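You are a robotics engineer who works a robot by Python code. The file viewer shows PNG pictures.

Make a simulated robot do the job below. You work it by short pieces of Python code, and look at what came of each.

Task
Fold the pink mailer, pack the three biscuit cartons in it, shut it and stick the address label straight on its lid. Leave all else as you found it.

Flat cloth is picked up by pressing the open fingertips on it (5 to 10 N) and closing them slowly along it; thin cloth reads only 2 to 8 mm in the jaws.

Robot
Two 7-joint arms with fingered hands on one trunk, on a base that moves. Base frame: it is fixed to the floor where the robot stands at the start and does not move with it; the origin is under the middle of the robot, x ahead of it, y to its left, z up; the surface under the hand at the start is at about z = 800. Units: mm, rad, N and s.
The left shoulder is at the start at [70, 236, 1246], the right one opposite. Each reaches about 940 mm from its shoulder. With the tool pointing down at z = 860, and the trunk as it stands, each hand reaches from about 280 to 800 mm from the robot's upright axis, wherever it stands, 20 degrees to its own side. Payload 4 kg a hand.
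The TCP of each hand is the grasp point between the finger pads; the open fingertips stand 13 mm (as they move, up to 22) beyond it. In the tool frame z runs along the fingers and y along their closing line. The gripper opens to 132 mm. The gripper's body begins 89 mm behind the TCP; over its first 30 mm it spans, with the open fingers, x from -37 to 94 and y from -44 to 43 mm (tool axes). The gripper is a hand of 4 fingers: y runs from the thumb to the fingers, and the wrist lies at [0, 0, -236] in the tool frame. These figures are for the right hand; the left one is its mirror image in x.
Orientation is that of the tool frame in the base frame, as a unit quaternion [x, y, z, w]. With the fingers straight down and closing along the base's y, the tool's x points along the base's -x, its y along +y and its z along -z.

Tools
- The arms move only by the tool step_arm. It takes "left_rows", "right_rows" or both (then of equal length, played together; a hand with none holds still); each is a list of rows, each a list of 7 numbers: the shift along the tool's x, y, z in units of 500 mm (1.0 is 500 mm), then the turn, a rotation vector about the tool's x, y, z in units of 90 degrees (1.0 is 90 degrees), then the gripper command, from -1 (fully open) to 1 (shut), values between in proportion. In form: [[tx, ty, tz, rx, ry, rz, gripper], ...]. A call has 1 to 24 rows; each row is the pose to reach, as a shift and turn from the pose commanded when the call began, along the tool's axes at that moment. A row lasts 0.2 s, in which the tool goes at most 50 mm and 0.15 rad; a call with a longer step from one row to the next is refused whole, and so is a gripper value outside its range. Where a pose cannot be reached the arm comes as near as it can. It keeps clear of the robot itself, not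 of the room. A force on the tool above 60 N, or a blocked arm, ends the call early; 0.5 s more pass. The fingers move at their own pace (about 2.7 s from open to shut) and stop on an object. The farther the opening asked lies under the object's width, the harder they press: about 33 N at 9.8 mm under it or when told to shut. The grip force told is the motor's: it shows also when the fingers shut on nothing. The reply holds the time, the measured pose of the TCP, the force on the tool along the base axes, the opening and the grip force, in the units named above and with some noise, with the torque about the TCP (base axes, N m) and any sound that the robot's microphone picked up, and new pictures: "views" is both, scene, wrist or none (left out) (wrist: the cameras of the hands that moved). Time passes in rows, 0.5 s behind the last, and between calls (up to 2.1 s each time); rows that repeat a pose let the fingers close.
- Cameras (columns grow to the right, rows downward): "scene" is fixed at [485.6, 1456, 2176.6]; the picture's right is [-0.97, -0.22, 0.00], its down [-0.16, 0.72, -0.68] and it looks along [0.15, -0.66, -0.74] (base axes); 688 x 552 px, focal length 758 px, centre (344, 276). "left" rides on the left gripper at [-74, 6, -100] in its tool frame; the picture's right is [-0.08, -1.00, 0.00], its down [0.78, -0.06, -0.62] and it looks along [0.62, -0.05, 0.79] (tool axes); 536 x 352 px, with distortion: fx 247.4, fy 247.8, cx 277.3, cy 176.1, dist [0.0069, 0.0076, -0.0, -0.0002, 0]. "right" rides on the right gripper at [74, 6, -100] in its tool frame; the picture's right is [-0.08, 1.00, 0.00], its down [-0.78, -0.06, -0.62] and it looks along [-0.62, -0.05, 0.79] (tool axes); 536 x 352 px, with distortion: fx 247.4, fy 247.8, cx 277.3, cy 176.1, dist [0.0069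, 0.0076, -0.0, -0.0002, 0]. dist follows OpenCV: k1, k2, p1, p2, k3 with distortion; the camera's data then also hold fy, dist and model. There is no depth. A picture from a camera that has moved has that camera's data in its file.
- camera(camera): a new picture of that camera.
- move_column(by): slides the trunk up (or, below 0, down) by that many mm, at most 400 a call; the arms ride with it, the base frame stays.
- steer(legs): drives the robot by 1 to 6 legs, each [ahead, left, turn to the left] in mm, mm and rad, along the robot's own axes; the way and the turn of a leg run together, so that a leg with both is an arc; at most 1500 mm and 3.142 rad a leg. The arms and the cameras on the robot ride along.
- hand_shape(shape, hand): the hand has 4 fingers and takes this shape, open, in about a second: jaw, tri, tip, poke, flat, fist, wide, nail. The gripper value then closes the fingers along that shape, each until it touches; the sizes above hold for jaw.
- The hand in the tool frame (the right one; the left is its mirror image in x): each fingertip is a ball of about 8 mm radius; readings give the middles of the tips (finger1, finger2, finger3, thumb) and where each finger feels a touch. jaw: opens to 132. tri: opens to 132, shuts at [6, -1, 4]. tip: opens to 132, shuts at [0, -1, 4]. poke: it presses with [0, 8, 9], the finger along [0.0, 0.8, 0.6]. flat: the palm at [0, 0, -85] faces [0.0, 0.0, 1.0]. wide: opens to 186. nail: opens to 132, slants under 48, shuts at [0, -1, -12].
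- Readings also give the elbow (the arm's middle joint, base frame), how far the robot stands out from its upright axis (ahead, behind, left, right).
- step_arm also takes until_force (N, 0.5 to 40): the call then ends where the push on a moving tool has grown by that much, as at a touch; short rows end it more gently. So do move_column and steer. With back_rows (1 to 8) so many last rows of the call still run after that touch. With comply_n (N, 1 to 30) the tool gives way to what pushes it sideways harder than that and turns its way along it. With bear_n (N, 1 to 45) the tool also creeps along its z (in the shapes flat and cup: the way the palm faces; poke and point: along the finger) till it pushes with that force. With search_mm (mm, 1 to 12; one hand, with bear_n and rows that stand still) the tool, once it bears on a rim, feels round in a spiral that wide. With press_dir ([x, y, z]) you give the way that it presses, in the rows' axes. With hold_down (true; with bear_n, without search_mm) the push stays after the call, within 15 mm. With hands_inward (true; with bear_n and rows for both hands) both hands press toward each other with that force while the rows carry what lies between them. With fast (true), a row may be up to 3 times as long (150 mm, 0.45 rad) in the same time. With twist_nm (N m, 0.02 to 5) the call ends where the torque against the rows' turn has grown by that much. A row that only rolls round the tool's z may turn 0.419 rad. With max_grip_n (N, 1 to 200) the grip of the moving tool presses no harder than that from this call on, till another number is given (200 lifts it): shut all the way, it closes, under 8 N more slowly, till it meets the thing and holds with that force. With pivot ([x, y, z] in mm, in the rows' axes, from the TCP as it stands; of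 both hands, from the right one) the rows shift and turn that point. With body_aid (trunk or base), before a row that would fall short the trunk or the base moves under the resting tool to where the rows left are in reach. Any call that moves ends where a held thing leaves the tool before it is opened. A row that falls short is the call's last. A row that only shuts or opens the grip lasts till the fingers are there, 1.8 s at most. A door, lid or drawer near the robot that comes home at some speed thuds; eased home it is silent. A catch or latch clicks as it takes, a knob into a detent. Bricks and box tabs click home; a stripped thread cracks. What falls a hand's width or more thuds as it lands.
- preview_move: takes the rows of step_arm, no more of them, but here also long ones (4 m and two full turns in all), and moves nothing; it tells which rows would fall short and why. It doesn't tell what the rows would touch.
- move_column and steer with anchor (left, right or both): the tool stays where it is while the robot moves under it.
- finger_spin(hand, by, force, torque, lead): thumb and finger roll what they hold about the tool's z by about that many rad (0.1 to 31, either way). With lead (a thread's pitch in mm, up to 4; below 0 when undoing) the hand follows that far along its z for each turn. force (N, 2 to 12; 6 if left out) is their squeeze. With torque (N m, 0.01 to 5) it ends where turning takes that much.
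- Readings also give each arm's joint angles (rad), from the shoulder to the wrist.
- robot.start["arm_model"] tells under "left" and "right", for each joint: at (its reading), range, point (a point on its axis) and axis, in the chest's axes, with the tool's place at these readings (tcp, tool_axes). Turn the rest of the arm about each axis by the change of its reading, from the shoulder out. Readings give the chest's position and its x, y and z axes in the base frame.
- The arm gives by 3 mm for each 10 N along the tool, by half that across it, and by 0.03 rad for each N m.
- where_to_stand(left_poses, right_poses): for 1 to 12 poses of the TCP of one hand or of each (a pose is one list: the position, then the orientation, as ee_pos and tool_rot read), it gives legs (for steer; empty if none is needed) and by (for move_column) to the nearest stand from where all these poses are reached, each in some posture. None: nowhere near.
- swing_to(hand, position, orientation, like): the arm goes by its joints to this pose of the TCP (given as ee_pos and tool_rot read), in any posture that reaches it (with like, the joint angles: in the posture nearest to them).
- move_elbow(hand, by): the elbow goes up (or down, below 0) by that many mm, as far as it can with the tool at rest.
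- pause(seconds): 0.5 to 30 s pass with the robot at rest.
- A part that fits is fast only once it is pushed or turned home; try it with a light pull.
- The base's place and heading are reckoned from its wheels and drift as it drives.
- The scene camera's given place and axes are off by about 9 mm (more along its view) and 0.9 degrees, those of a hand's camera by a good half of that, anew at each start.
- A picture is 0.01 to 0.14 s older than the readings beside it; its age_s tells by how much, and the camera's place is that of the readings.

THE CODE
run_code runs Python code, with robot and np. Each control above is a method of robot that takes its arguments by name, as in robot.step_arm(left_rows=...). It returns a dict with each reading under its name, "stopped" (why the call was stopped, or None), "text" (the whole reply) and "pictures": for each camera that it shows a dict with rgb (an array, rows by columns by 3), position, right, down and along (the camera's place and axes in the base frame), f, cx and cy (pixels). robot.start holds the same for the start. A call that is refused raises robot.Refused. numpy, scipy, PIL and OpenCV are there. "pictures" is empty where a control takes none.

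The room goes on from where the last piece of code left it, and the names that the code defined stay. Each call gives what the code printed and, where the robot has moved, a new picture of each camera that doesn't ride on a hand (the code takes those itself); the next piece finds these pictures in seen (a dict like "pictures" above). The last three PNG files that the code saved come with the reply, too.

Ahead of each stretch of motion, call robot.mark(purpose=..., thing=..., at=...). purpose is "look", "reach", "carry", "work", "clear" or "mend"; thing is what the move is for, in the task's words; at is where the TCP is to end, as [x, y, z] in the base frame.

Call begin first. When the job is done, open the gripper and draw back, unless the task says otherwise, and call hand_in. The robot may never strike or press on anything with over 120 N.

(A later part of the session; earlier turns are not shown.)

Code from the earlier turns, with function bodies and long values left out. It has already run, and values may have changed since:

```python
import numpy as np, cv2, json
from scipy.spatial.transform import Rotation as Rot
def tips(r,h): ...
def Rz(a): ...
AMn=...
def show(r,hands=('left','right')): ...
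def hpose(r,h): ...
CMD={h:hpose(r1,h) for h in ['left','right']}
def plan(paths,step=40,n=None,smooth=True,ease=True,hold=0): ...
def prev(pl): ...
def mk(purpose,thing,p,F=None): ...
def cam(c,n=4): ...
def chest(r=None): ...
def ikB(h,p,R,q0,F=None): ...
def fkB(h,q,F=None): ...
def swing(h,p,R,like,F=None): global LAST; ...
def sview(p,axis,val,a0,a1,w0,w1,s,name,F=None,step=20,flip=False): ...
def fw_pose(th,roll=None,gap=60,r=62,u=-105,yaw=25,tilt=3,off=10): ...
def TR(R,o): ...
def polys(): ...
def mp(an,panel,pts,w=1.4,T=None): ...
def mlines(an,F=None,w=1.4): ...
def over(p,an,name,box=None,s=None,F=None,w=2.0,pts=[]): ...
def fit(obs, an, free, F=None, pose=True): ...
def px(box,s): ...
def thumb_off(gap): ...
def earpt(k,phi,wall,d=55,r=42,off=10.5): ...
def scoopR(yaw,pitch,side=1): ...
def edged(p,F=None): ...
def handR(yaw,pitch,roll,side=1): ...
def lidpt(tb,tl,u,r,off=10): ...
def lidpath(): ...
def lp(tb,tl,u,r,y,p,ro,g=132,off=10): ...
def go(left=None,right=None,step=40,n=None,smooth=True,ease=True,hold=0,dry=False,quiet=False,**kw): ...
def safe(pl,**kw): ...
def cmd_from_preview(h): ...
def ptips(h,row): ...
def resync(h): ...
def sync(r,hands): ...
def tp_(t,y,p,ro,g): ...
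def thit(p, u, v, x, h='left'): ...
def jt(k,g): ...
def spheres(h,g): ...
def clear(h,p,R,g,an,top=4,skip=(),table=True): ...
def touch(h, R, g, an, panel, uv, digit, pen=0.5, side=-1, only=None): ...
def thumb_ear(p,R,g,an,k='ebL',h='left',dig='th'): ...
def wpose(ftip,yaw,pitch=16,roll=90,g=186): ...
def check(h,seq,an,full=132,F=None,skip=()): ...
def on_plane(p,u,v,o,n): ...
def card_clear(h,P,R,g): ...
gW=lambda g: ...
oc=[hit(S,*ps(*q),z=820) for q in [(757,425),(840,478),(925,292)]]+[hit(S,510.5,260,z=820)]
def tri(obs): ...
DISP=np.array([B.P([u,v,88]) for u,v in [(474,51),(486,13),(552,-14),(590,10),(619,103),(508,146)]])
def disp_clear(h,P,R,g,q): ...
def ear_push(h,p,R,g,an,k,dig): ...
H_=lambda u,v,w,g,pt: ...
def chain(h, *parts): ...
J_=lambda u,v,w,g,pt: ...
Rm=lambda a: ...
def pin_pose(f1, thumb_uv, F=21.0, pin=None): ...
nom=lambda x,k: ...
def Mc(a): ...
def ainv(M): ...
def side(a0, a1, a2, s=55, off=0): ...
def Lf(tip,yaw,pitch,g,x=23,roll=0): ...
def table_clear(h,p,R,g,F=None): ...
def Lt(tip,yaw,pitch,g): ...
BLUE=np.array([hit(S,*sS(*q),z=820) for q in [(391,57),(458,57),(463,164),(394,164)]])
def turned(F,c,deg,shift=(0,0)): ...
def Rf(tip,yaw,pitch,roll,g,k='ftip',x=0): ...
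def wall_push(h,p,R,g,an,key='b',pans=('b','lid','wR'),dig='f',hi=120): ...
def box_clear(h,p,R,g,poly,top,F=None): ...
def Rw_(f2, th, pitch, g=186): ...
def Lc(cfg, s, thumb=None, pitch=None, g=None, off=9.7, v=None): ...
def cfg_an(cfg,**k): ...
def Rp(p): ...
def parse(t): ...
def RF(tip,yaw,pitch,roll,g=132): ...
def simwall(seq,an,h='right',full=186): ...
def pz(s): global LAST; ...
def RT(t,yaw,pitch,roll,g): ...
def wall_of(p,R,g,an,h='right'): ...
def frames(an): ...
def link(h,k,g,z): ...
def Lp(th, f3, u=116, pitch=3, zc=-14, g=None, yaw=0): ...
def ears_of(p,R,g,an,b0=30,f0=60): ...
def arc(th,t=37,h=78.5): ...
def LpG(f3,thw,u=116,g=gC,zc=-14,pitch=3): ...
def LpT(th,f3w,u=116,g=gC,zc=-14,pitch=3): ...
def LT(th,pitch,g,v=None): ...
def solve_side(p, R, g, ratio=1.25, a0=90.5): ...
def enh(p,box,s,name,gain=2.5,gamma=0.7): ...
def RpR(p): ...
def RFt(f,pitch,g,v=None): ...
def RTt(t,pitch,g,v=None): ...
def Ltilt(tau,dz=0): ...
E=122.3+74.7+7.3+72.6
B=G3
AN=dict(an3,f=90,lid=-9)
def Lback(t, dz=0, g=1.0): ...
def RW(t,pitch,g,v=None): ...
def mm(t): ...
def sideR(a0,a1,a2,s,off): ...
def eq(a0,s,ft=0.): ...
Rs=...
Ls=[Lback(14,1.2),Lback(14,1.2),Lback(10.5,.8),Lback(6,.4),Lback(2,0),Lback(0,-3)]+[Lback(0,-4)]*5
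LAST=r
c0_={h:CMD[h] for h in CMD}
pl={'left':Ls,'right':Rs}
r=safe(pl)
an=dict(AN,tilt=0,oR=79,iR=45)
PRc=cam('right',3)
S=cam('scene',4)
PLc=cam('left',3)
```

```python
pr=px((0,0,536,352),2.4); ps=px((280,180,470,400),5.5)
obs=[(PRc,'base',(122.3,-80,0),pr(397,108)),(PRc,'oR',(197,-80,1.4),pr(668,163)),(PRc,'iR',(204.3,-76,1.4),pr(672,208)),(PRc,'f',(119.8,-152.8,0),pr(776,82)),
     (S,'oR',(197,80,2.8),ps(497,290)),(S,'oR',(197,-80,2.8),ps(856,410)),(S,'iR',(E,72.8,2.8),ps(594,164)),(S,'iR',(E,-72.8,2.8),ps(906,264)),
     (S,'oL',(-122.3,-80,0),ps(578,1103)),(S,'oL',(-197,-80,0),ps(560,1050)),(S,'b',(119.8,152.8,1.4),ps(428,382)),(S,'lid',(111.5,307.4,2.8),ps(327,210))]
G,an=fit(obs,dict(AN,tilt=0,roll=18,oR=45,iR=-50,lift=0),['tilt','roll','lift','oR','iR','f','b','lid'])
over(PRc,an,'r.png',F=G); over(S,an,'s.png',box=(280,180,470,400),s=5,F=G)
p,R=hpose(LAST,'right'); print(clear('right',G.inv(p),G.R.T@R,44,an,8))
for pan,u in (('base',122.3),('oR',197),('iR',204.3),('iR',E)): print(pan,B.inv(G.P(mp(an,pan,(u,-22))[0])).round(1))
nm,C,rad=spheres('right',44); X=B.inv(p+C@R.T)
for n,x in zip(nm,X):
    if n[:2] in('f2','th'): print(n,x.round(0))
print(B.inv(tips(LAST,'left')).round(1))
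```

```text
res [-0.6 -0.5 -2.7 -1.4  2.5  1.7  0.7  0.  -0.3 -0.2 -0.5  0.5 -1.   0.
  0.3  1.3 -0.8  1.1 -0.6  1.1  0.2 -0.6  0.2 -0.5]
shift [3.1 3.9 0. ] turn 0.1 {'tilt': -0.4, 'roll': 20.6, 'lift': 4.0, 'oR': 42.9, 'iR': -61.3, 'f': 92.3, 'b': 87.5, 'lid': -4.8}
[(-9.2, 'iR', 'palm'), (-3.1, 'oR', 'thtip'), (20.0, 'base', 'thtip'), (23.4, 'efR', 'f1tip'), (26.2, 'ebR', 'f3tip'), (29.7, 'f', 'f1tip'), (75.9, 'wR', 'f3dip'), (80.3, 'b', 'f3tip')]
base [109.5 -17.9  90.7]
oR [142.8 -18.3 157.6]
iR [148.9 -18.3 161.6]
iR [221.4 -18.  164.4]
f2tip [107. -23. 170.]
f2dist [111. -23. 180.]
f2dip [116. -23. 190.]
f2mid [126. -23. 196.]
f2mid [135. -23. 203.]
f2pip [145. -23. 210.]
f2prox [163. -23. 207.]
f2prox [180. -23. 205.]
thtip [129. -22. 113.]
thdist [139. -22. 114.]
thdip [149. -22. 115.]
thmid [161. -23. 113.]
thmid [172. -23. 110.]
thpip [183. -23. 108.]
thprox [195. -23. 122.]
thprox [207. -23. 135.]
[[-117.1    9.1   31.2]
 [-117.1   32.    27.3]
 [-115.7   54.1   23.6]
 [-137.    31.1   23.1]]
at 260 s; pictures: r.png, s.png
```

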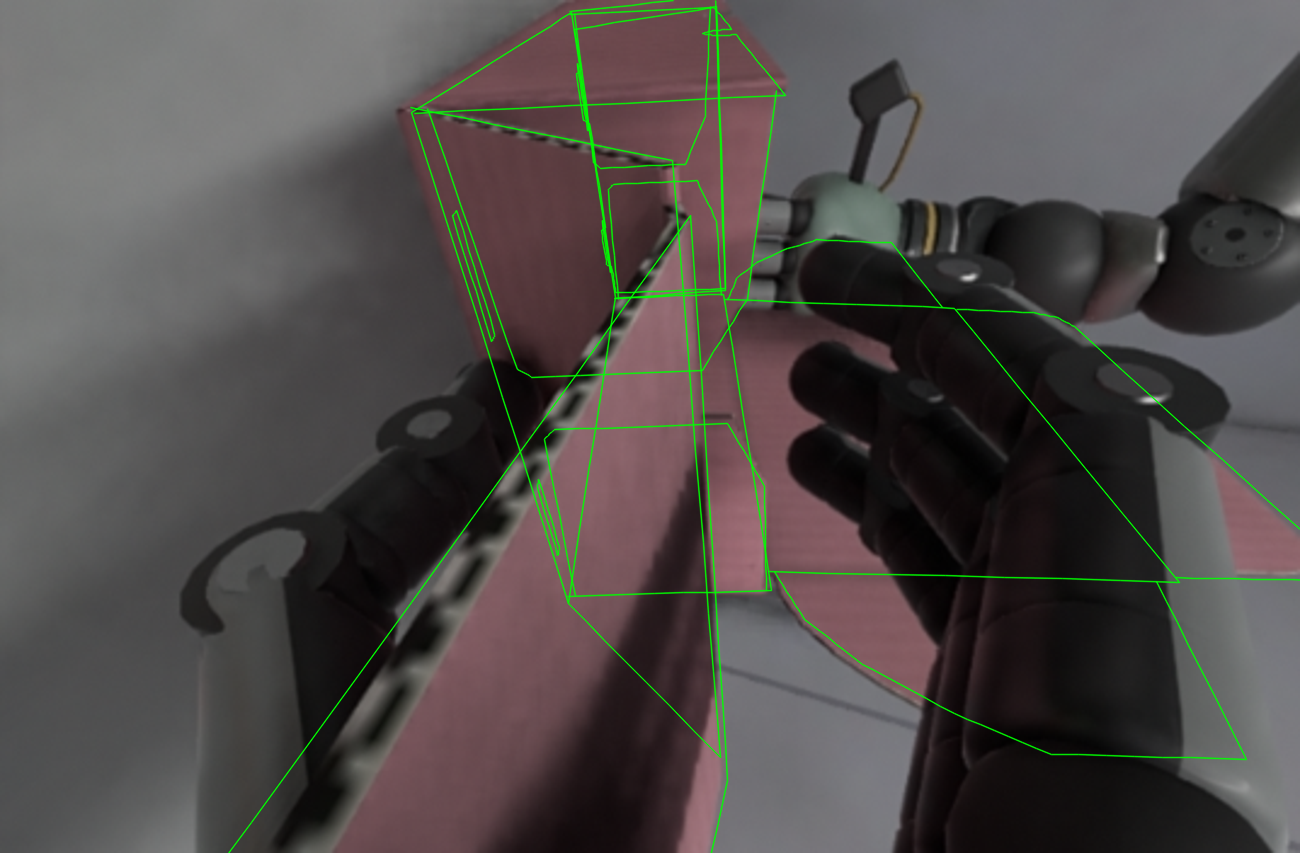

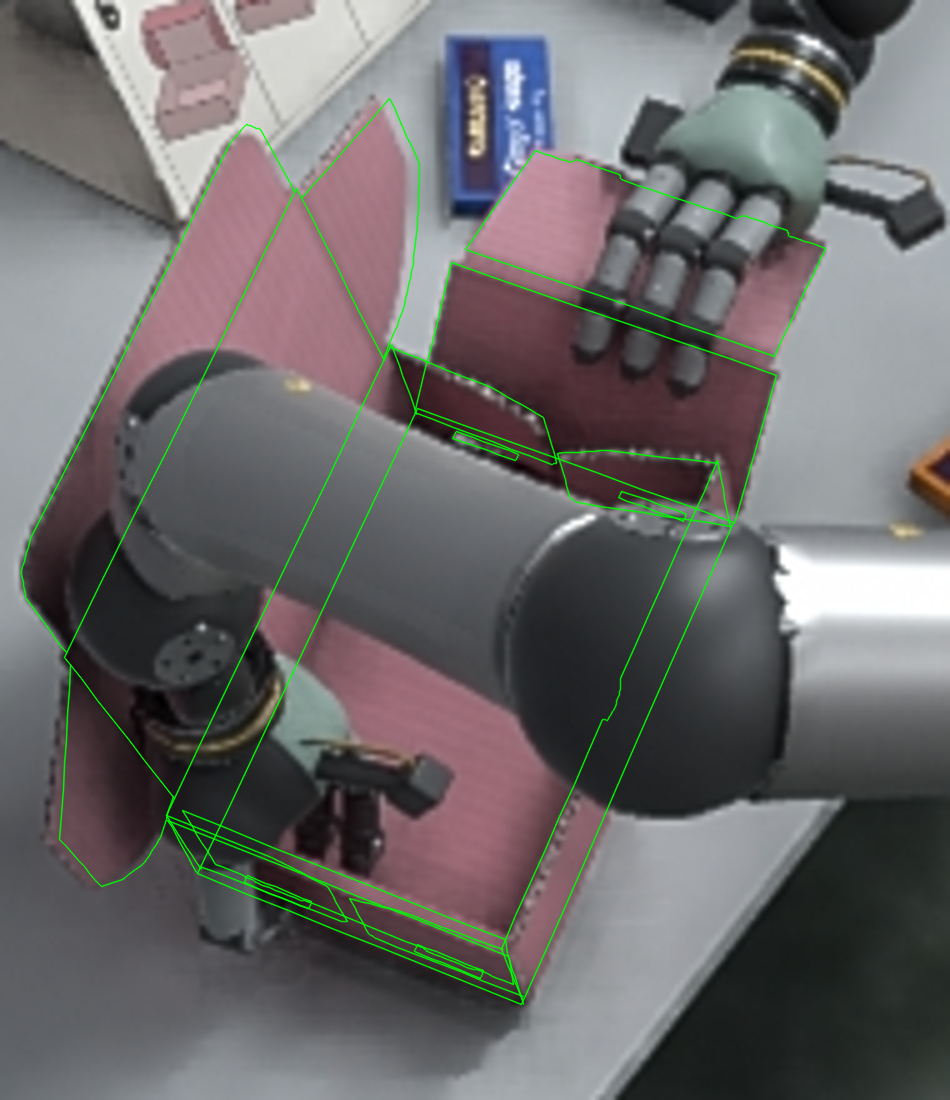

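```python
r=pz(0.5); show(r); print(r['right_fingertips'],r['left_fingertips'])
print(B.inv(tips(r,'right')).round(1)); print(B.inv(tips(r,'left')).round(1))
print(AMn['right']['rg'])
W=[((140,75),20,50),((146,30),20,60),((134,30),10,120),((133,28),-5,131),((133,28),0,100),((133,32),30,90),((133,36),55,62),((133,36),80,40),((133,30),90,20)]
q=np.array(r['right_joint angles'])
for t,p_,g in W:
    p,R=RTt(t,p_,g); q,e,er,pts=ikB('right',p,R,q); print(t,p_,g,q.round(2),round(e,1),round(er,3),'elbow',pts[3].round(0),'wrist',pts[4].round(0),table_clear('right',p,R,g))
pl=plan({'right':[RW(*w) for w in W]},n=24); _=prev(pl)
```

```text
260.2 R F [ 6.23 -1.06  0.6 ] M [ 0.016 -0.192 -0.07 ] L F [-8.55  2.14  7.3 ] [None, None, None, [0.4, -33.2, 9.0]]
t 260.2 stopped: None
  left B [-125.1   31.1   30. ] F [-8.5  2.1  7.3] gap 9.9 gf 32.8 q [ 1.76  0.24 -2.16  1.41 -1.03  0.51  0.78]
  right B [121.7 -22.6 144.2] F [ 6.2 -1.1  0.6] gap 53.7 gf 0.1 q [ 0.89  1.57 -1.57  2.42 -0.03  0.18  0.95]
   left_mean force: [3.52, 8.35, 7.48] | left_touch: [[-23.1, 2.2, 3.2], [0.2, 2.5, 3.4], [22.3, 4.0, 4.0], [-0.2, -6.2, 1.7]] | right_mean force: [-2.12, -5.08, 2.1] | right_touch: [-, -, -, [0.4, -33.2, 9.0]] | stops so far: 1, the hardest at 64 N
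[[22.9, 32.4, 4.6], [-0.5, 33.0, 5.2], [-23.4, 33.2, 5.0], [0.2, -39.3, 4.1]] [[-22.9, 7.9, 2.9], [0.3, 7.5, 3.2], [22.8, 8.6, 3.7], [-0.1, -12.8, 3.5]]
[[106.1 -45.6 172.9]
 [105.3 -22.2 173.3]
 [105.5   0.7 173.7]
 [131.5 -22.7 105.9]]
[[-117.     8.2   32.3]
 [-117.1   31.    28.3]
 [-115.7   53.2   24.6]
 [-137.    30.2   24.1]]
[[-1.15192  2.96706]
 [-0.40143  2.56563]
 [-2.56563  2.56563]
 [ 0.03491  2.51327]
 [-1.46608  1.46608]
 [-2.00713  2.00713]
 [-3.00197  3.00197]]
(140, 75) 20 50 [ 0.69  1.53 -1.47  2.33  0.02  0.23  0.87] 0.0 0.0 elbow [ 650. -104.  378.] wrist [422. -36. 226.] (60.7, 'thpip')
(146, 30) 20 60 [ 0.53  1.46 -1.4   2.24  0.05  0.26  0.8 ] 0.0 0.0 elbow [643. -99. 355.] wrist [425. -36. 188.] (18.6, 'thpip')
(134, 30) 10 120 [ 0.41  1.44 -1.32  2.22  0.19  0.39  0.8 ] 0.0 0.0 elbow [ 643. -102.  345.] wrist [426. -43. 174.] (20.8, 'thtip')
(133, 28) -5 131 [ 0.23  1.34 -1.28  2.06  0.44  0.69  0.81] 0.0 0.0 elbow [ 636. -109.  309.] wrist [442. -58. 111.] (18.8, 'thtip')
(133, 28) 0 100 [ 0.22  1.35 -1.23  2.08  0.34  0.61  0.77] 0.0 0.0 elbow [ 637. -109.  311.] wrist [438. -53. 120.] (14.1, 'thpip')
(133, 32) 30 90 [ 0.44  1.4  -1.08  2.35 -0.26  0.    0.93] 0.0 0.0 elbow [635. -91. 341.] wrist [382. -22. 239.] (22.8, 'thtip')
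(133, 36) 55 62 [ 0.93  1.14 -1.21  2.38 -0.96 -0.31  1.41] 0.0 0.0 elbow [565. -18. 317.] wrist [284.   1. 315.] (26.8, 'thtip')
(133, 36) 80 40 [ 1.61  0.71 -1.84  2.25 -1.2  -0.19  1.91] 0.0 0.0 elbow [419.  68. 415.] wrist [154.  -8. 355.] (26.8, 'thtip')
(133, 30) 90 20 [ 1.78  0.51 -2.05  2.17 -1.16 -0.06  2.02] 0.0 0.0 elbow [353.  72. 462.] wrist [111. -18. 349.] (20.7, 'f1tip')
PREVIEW every row is in reach
right fingertips at the last pose, as now bent (base frame): [[580.0, 295.0, 829.0], [602.0, 289.0, 829.0], [624.0, 284.0, 829.0], [585.0, 219.0, 830.0]]
at 260 s; pictures: scene
```

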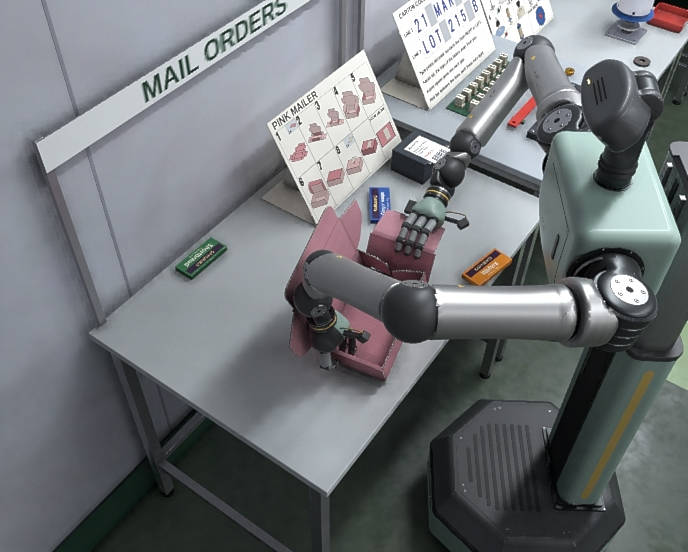

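```python
W=[((133,100),20,50),((137,85),20,50),((139,69),20,50),((139,58),20,60),((138,47),19,70),((136.5,37),18,80),((134,28),17,90),((131.5,25),15,100),((129,25),13,110),((127,25),11,120),((126,24.5),9,130),((125,24),7,140)]
Rs=[RW(*w) for w in W]
Ls=[Lback(0,-2)]+[Lback(0,0)]*6+[Lback(0,-4)]+[Lback(0,-8)]*4
print([table_clear('right',*RTt(*w),w[2]) for w in W[6:]])
mk('mend','pink mailer right side',B.inv(Rs[-1][0]))
r=safe({'left':Ls,'right':Rs})
print(B.inv(tips(r,'right')).round(1), r.get('right_touch'))
```

```text
[(18.8, 'thtip'), (15.8, 'thtip'), (15.8, 'thtip'), (15.8, 'thtip'), (15.3, 'thtip'), (14.8, 'thtip')]
t 263.1 stopped: None
  left B [-126.6   31.4   28.1] F [-10.7   0.4  13.9] gap 11.4 gf 33.4 q [ 1.76  0.25 -2.16  1.4  -1.03  0.51  0.78]
  right B [119.6 -22.5 102.2] F [ 8.2 -1.3  0.2] gap 104.4 gf 0.0 q [ 0.7   1.42 -1.66  2.22  0.28  0.4   0.81]
   left_touch: [[-22.9, 3.7, 2.9], [-0.6, 4.7, 3.2], [23.1, 4.0, 2.4], [-0.2, -4.8, 1.9]] | right_touch: [-, -, -, [0.0, -66.2, 9.3]] | left joints allow a turn about the tool's z of: [4.014, -2.443] | right joints allow a turn about the tool's z of: [2.094, -3.84] | stops so far: 1, the hardest at 64 N
   err left [-5.6  0.3  5.7] [0.  0.2 0.3]
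   err right [ 3.5 -0.5 -0.9] [-0.6 -1.2  0. ]
[[105.6 -44.7 163.8]
 [104.6 -22.8 163.6]
 [105.1   1.3 162.3]
 [125.8 -23.2  37. ]] [None, None, None, [0.0, -66.2, 9.3]]
at 263 s; pictures: scene
```

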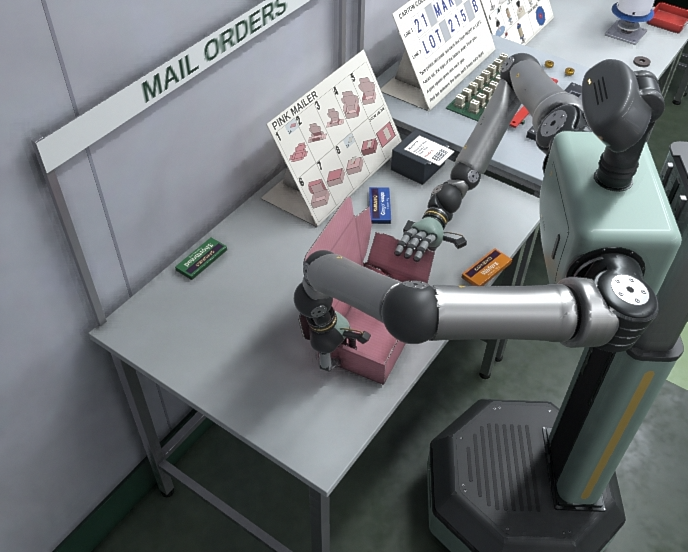

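```python
PRc=cam('right',3); S=cam('scene',4); PLc=cam('left',3)
an=dict(AN,tilt=0,oR=88,iR=-10)
over(PRc,an,'r.png'); over(S,an,'s.png',box=(280,180,470,400),s=5); over(PLc,an,'l.png')
```

```text
at 264 s; pictures: r.png, s.png, l.png
```

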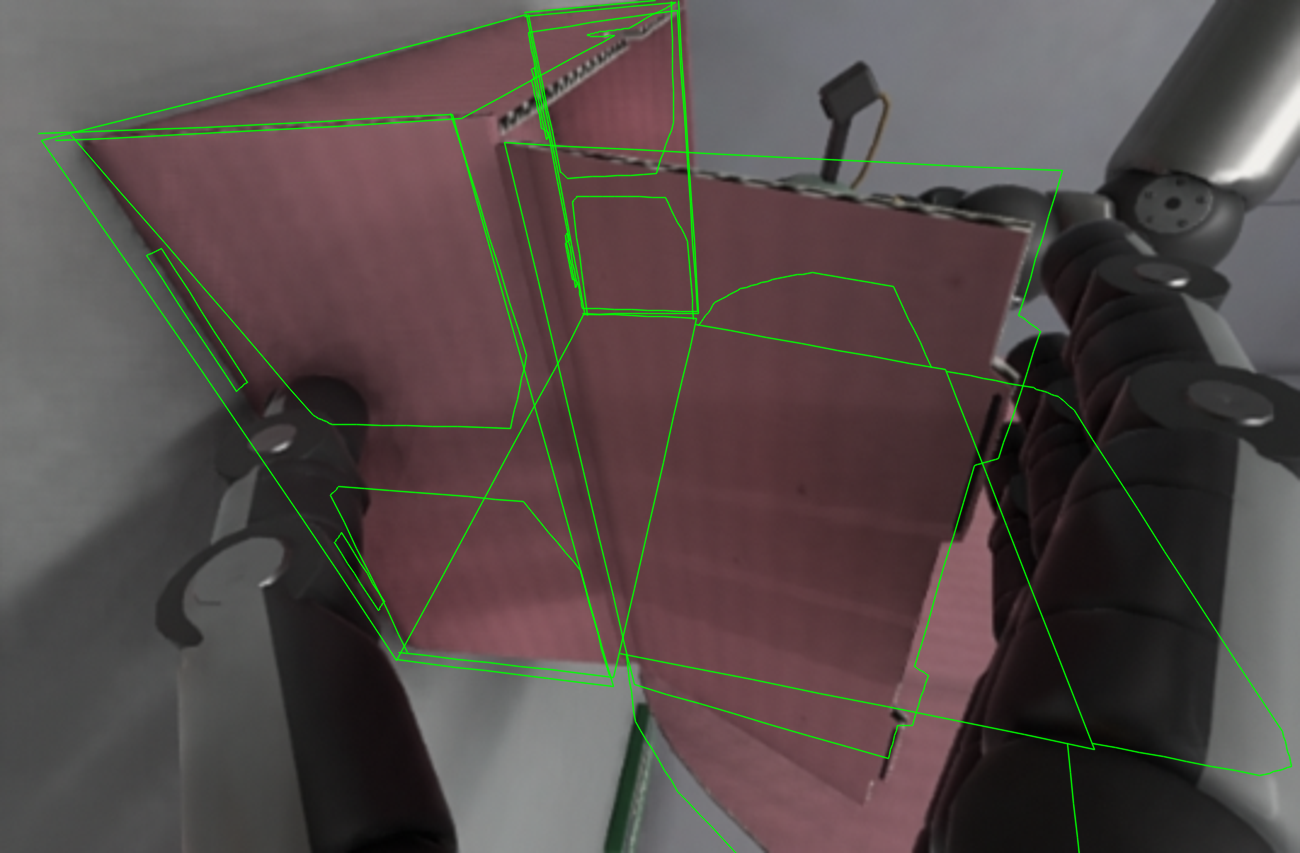

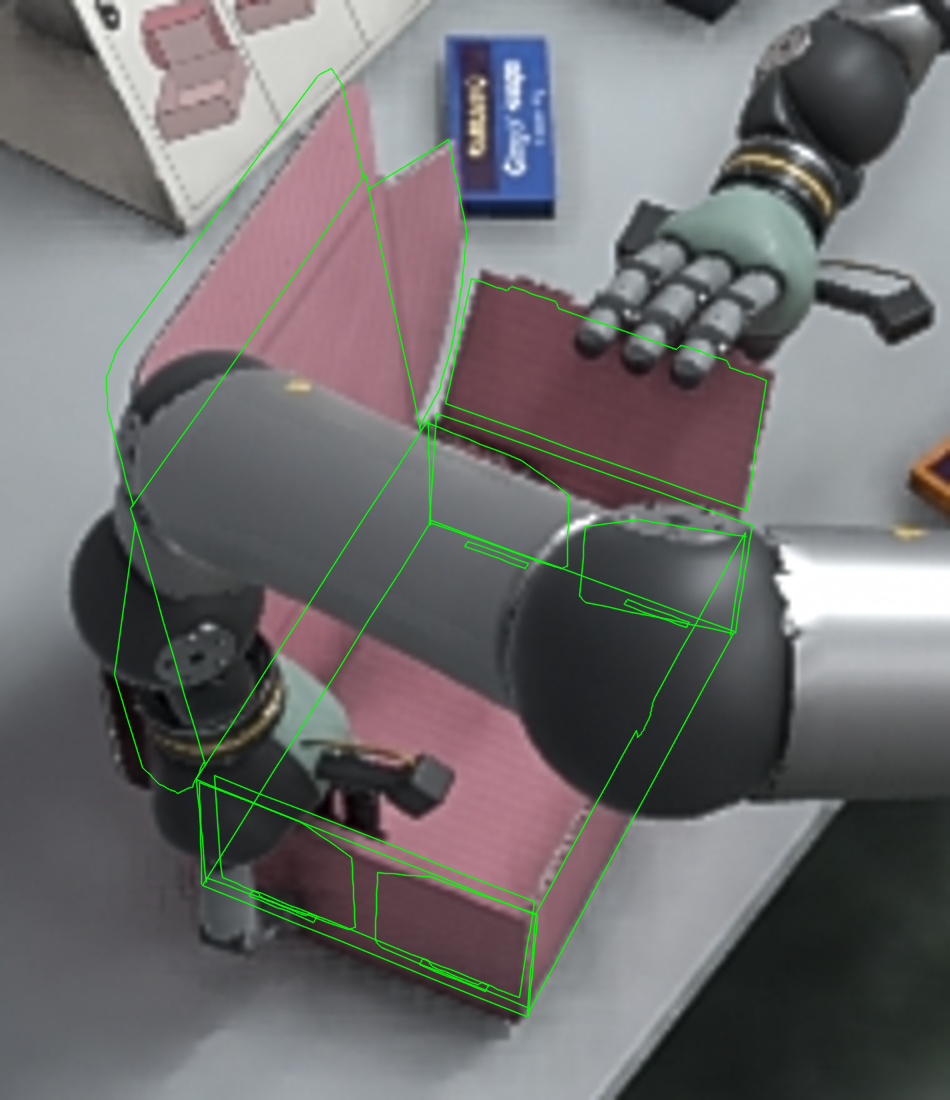

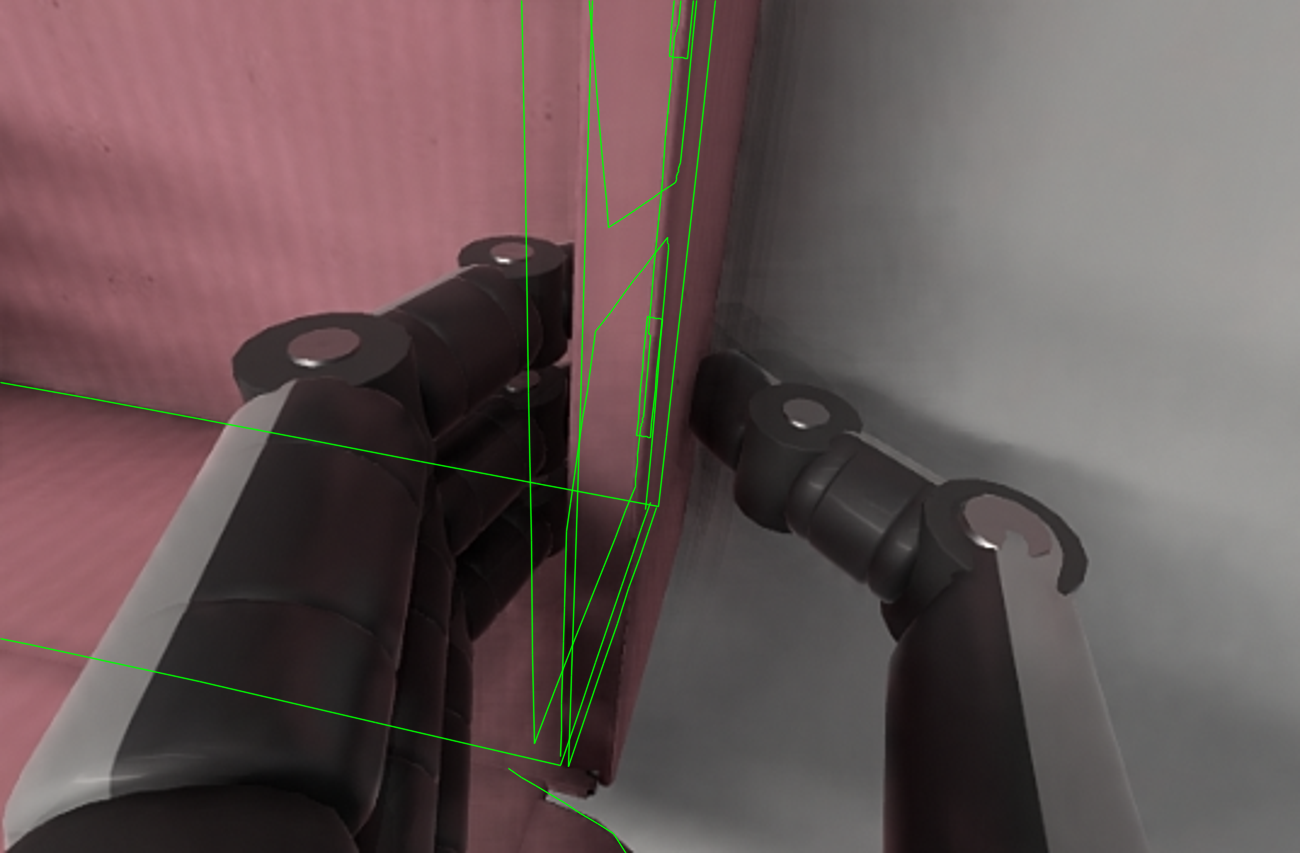

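```python
r=pz(0.5); show(r); print(r['right_fingertips'])
print(B.inv(tips(r,'right')).round(1)); print(B.inv(tips(r,'left')).round(1))
PRc=cam('right',3); S=cam('scene',4); PLc=cam('left',3)
enh(PRc,(0,0,536,352),2.4,'r.png',gain=1.6,gamma=0.8)
enh(S,(280,180,470,400),5.5,'s.png',gain=1.2,gamma=0.9)
```

```text
264.2 R F [ 7.33 -2.23 -0.6 ] M [-0.071 -0.553 -0.02 ] L F [-9.82  0.6  14.2 ] [None, None, None, [0.6, -75.1, 10.7]]
t 264.2 stopped: None
  left B [-126.4   32.7   29.8] F [-9.8  0.6 14.2] gap 11.8 gf 32.5 q [ 1.76  0.24 -2.16  1.4  -1.03  0.51  0.78]
  right B [119.1 -22.4 102.3] F [ 7.3 -2.2 -0.6] gap 138.5 gf 0.0 q [ 0.7   1.42 -1.66  2.22  0.29  0.4   0.81]
   left_mean force: [2.31, 8.97, 14.15] | left_touch: [[-22.3, 4.6, 3.3], [-0.5, 4.8, 2.7], [22.6, 5.1, 2.7], [-0.6, -4.8, 2.0]] | right_mean force: [-3.18, -6.42, 0.37] | right_touch: [-, -, -, [0.6, -75.1, 10.7]] | stops so far: 1, the hardest at 64 N
[[23.1, 78.4, 3.4], [-0.1, 77.2, 3.5], [-22.8, 77.6, 3.3], [0.1, -76.9, 2.4]]
[[104.8 -44.8 179.7]
 [104.9 -21.6 178.3]
 [105.    1.1 178.5]
 [127.4 -23.2  25.8]]
[[-115.4    9.7   31.5]
 [-115.9   32.6   28.3]
 [-116.4   54.9   24.3]
 [-136.1   31.8   26.7]]
at 264 s; pictures: scene, r.png, s.png
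```

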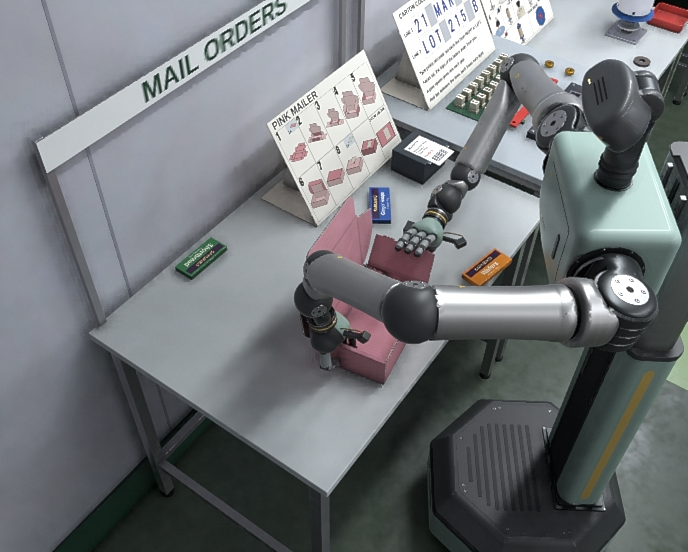

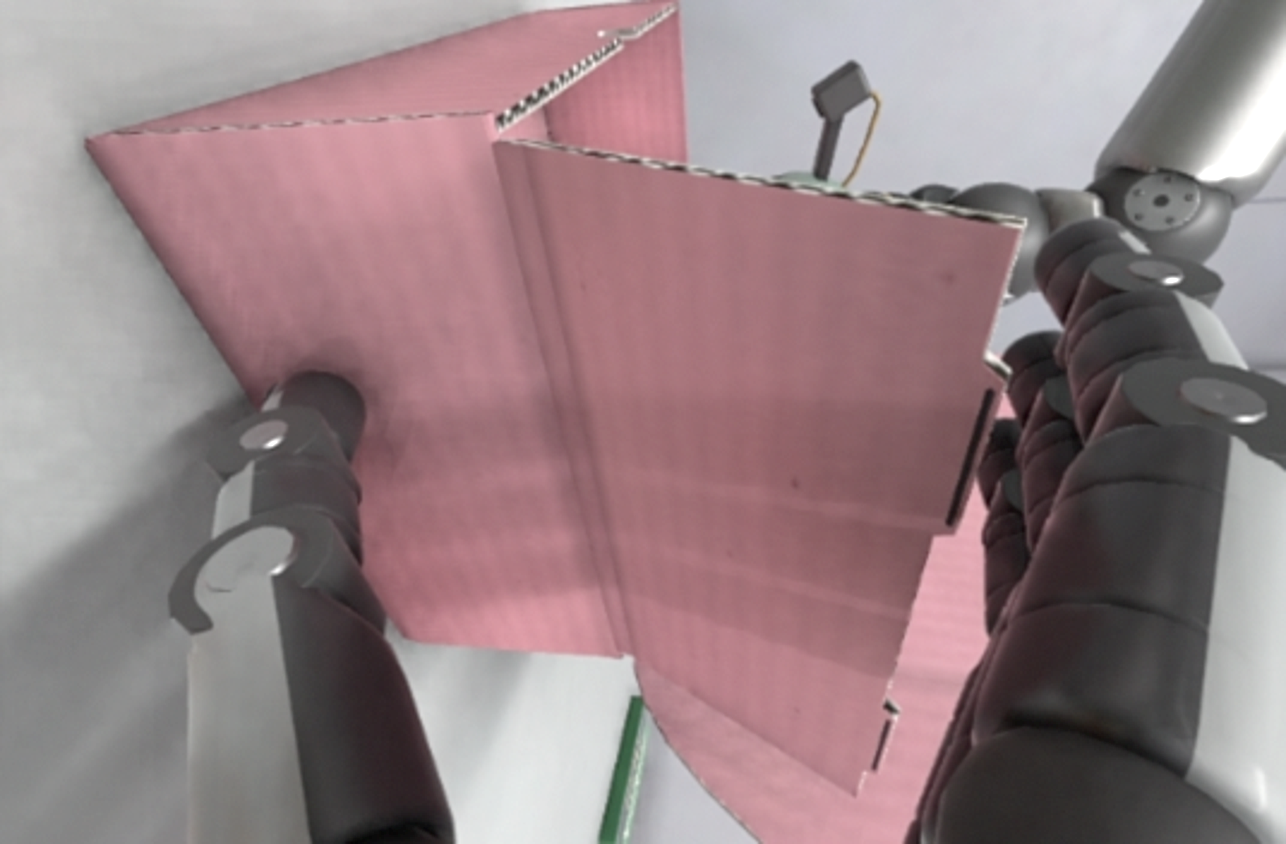

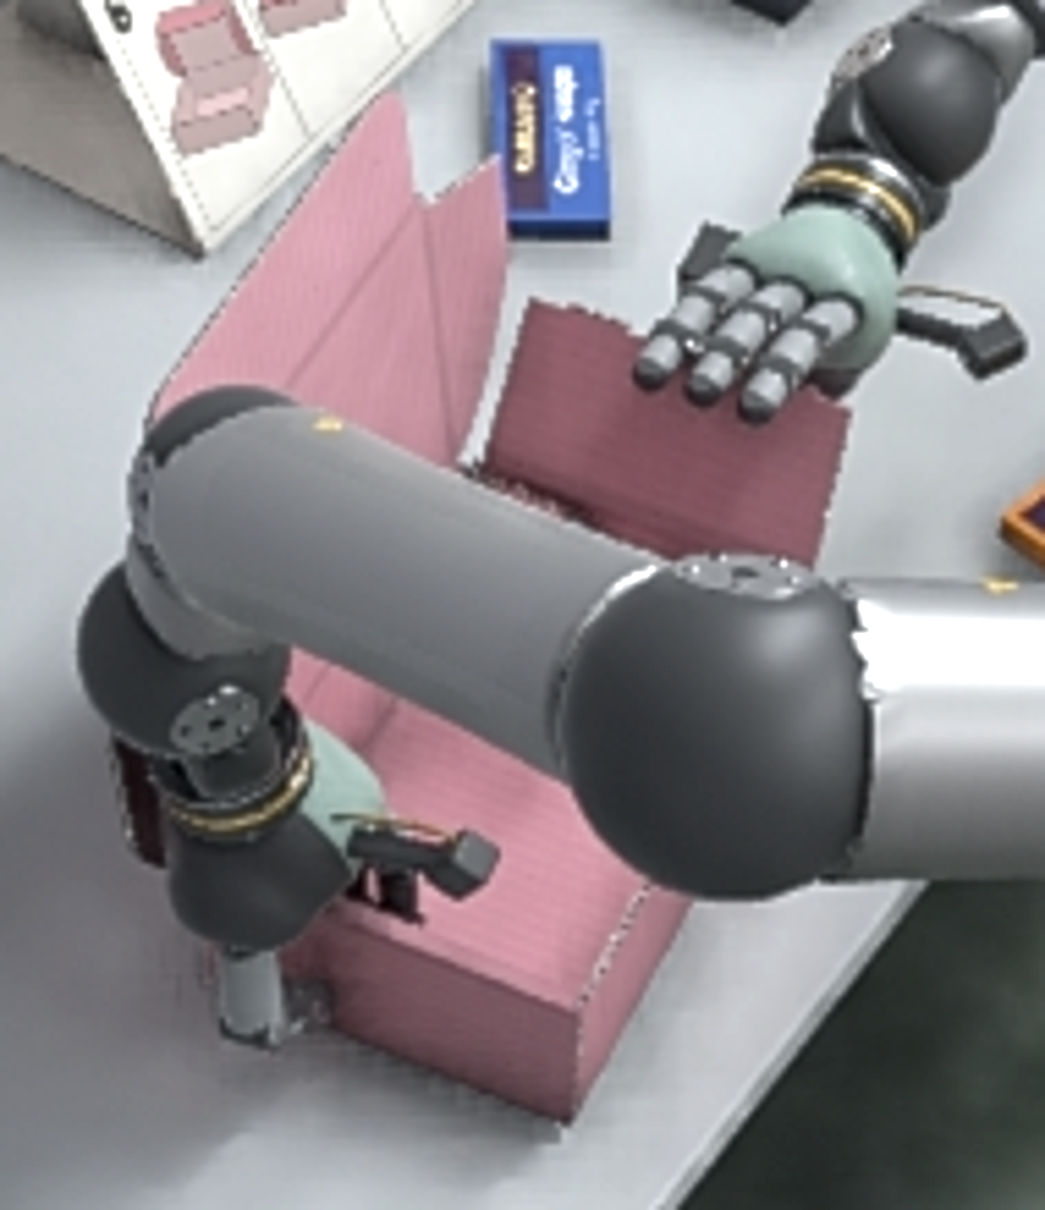

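```python
pr=px((0,0,536,352),2.4); ps=px((280,180,470,400),5.5)
obs=[(PRc,'oR',(122.3,-80,0),pr(87,143)),(PRc,'oR',(197,-80,0),pr(490,115)),(PRc,'oR',(197,80,0),pr(622,657)),(PRc,'oR',(122.3,80,0),pr(405,638)),
     (PRc,'iR',(E,-72.8,0),pr(1022,224)),(PRc,'iR',(E,72.8,0),pr(857,795)),(PRc,'oL',(-197,-80,0),pr(678,3)),
     (S,'iR',(E,72.8,2.8),ps(528,300)),(S,'iR',(E,-72.8,2.8),ps(850,410)),
     (S,'oL',(-122.3,-80,0),ps(572,1124)),(S,'oL',(-197,-80,0),ps(576,1012)),(S,'lid',(111.5,307.4,2.8),ps(425,208)),(S,'wR',(177.3,277.7,2.8),ps(497,155))]
G,an=fit(obs,dict(AN,tilt=0,roll=0,oR=88,iR=-20,lift=0,b=88),['tilt','roll','oR','iR','lid','wR'])
over(PRc,an,'r.png',F=G); over(S,an,'s.png',box=(280,180,470,400),s=5,F=G)
for pan,u in (('base',122.3),('oR',197),('iR',204.3),('iR',E)): print(pan,B.inv(G.P(mp(an,pan,(u,-22))[0])).round(1))
p,R=hpose(LAST,'right'); print(clear('right',G.inv(p),G.R.T@R,139,an,8))
```

```text
res [-0.3 -1.8  0.1  0.1 -0.9 -0.3  0.9  2.2 -0.2  0.6  0.8 -0.1 -1.1 -0.2
 -1.5  0.  -1.2  0.2 -1.   1.4 -0.1  1.7  0.  -0.1 -0.3  1.4]
shift [-6.6  2.2  0. ] turn -0.03 {'tilt': 0.2, 'roll': 0.4, 'oR': 91.0, 'iR': -29.4, 'lid': -4.4, 'wR': -1.4}
base [115.7 -19.8   3.2]
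oR [113.8 -19.6  77.9]
iR [115.5 -19.6  85. ]
iR [149.6 -19.4 149.1]
[(3.1, 'oR', 'thtip'), (9.2, 'iR', 'f1pip'), (14.1, 'base', 'thtip'), (14.6, 'table', 'thtip'), (15.3, 'efR', 'thtip'), (25.9, 'ebR', 'thtip'), (45.6, 'f', 'thtip'), (81.8, 'wR', 'f3prox')]
at 264 s; pictures: r.png, s.png
```

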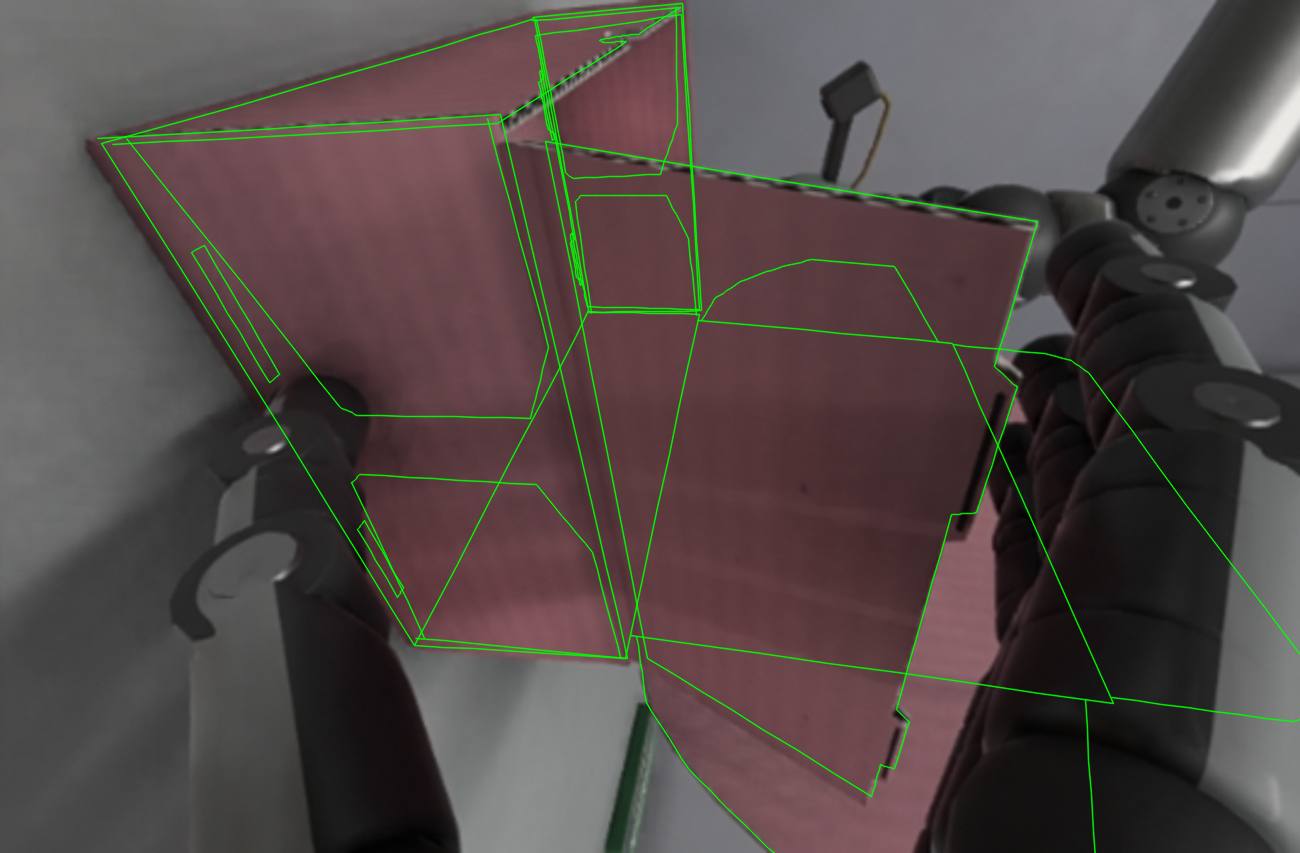

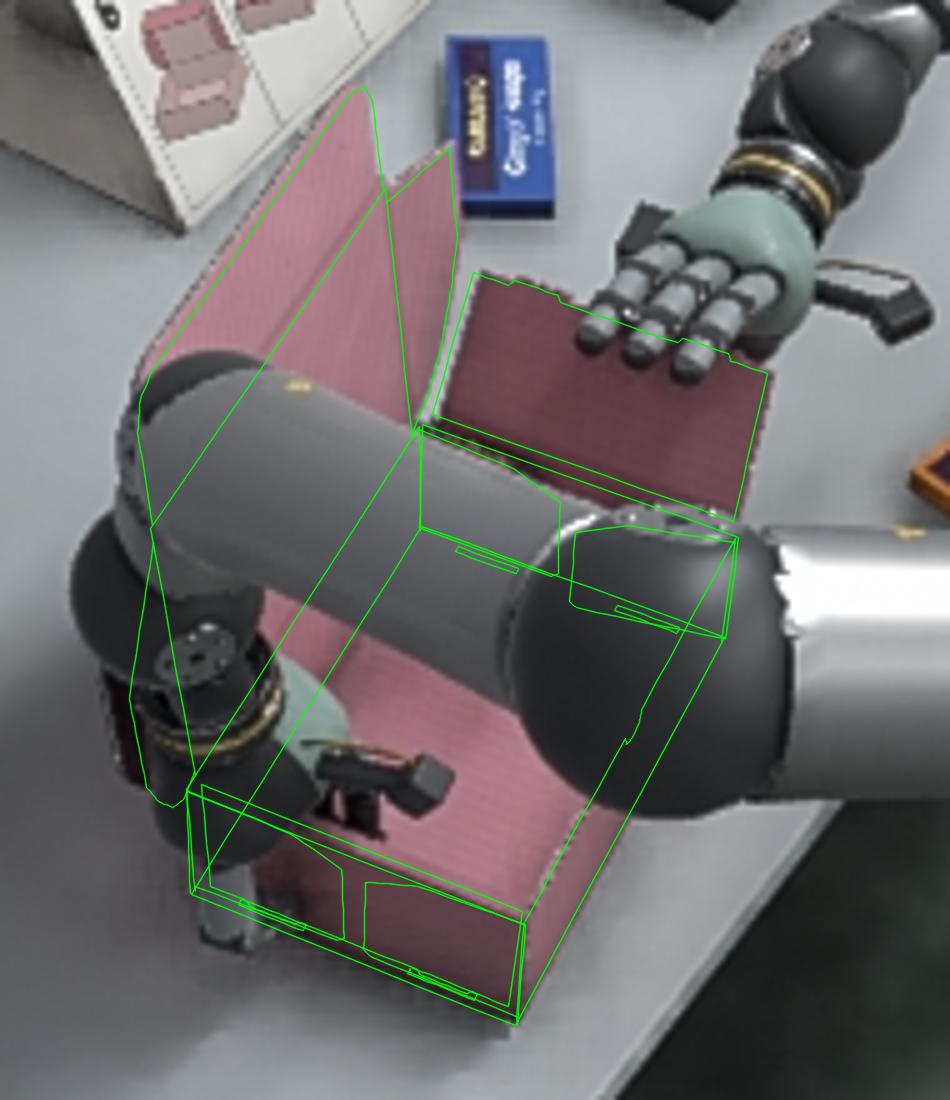

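```python
W=[((125,30),4,140),((124.5,39),-1,140),((124,47),-6,140),((123.3,53.5),-11,140),((122.5,57),-11,126),((122,61),-10,113),((121,65.5),-9,100),((121,65.5),-9,100),((121,65.5),-9,100)]
Rs=[RW(*w) for w in W]
print([table_clear('right',*RTt(*w),w[2]) for w in W],[box_clear('right',*RTt(*w),w[2],oc,22) for w in W[2:]],[box_clear('right',*RTt(*w),w[2],BLUE,22) for w in W[2:]])
q=LAST['right_joint angles']
for s_ in Rs[2:7]:
    d,q=disp_clear('right',s_[0],s_[1],100,q); print(d,end=' ')
print(); print(B.inv(DISP).round(0) if DISP.shape[1]==3 else DISP)
_=prev({'right':Rs})
```

```text
[(20.8, 'thtip'), (29.8, 'thtip'), (37.8, 'thtip'), (36.5, 'wrist'), (32.9, 'wrist'), (34.4, 'wrist'), (36.5, 'wrist'), (36.5, 'wrist'), (36.5, 'wrist')] [82, 78, 75, 74, 74, 74, 74] [103, 96, 95, 95, 96, 96, 96]
101 98 98 98 99 
[[512.  92.  88.]
 [530.  56.  88.]
 [599.  40.  88.]
 [633.  70.  88.]
 [646. 167.  88.]
 [530. 191.  88.]]
PREVIEW every row is in reach
right fingertips at the last pose, as now bent (base frame): [[565.0, 234.0, 1001.0], [587.0, 228.0, 1001.0], [609.0, 223.0, 1001.0], [593.0, 251.0, 848.0]]
at 264 s; pictures: scene
```

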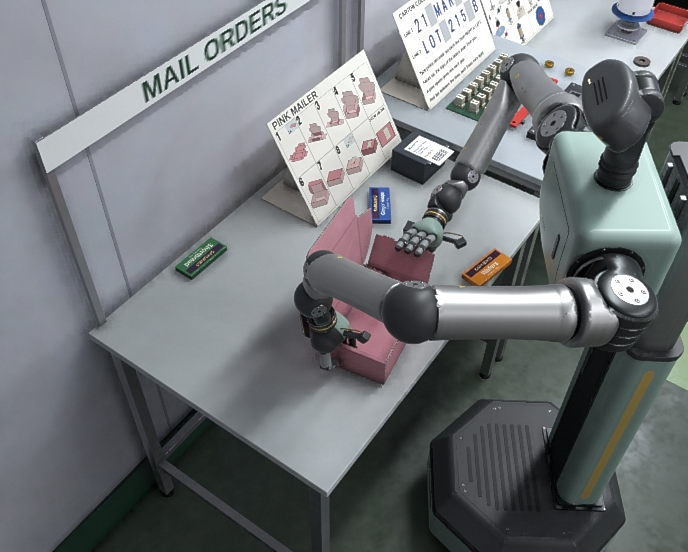

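```python
mk('work','pink mailer right inner wall',B.inv(Rs[3][0]))
r=safe({'right':Rs[:4]})
print(B.inv(tips(r,'right')).round(1), r.get('right_touch'))
PRc=cam('right',3); S=cam('scene',4)
an1=dict(an,roll=7.5,tilt=0)
G1=turned(G,(0,0),0,(3,0))
over(PRc,an1,'r.png',F=G1); over(S,an1,'s.png',box=(280,180,470,400),s=5,F=G1)
```

```text
t 265.4 stopped: None
  left B [-126.4   32.1   29.5] F [-12.    0.3  12.6] gap 12.4 gf 32.9 q [ 1.76  0.25 -2.16  1.4  -1.03  0.51  0.78]
  right B [141.2 -21.5 130.6] F [ 8.8 -1.1  0. ] gap 139.1 gf 0.0 q [ 0.56  1.35 -1.68  2.08  0.64  0.71  0.88]
   left_touch: [[-22.1, 4.5, 3.5], [0.5, 4.5, 3.1], [22.4, 3.8, 2.4], [-1.0, -5.0, 1.3]] | right_touch: [-, -, -, [0.3, -84.0, 9.9]] | right joints allow a turn about the tool's z of: [2.094, -3.84] | stops so far: 1, the hardest at 64 N
   err right [ 1.9  0.5 -0.9] [-0.1 -1.5  0.1]
[[150.9 -44.4 208.5]
 [150.5 -21.2 207.3]
 [150.7   1.5 207.6]
 [125.8 -21.8  56.6]] [None, None, None, [0.3, -84.0, 9.9]]
at 265 s; pictures: scene, r.png, s.png
```

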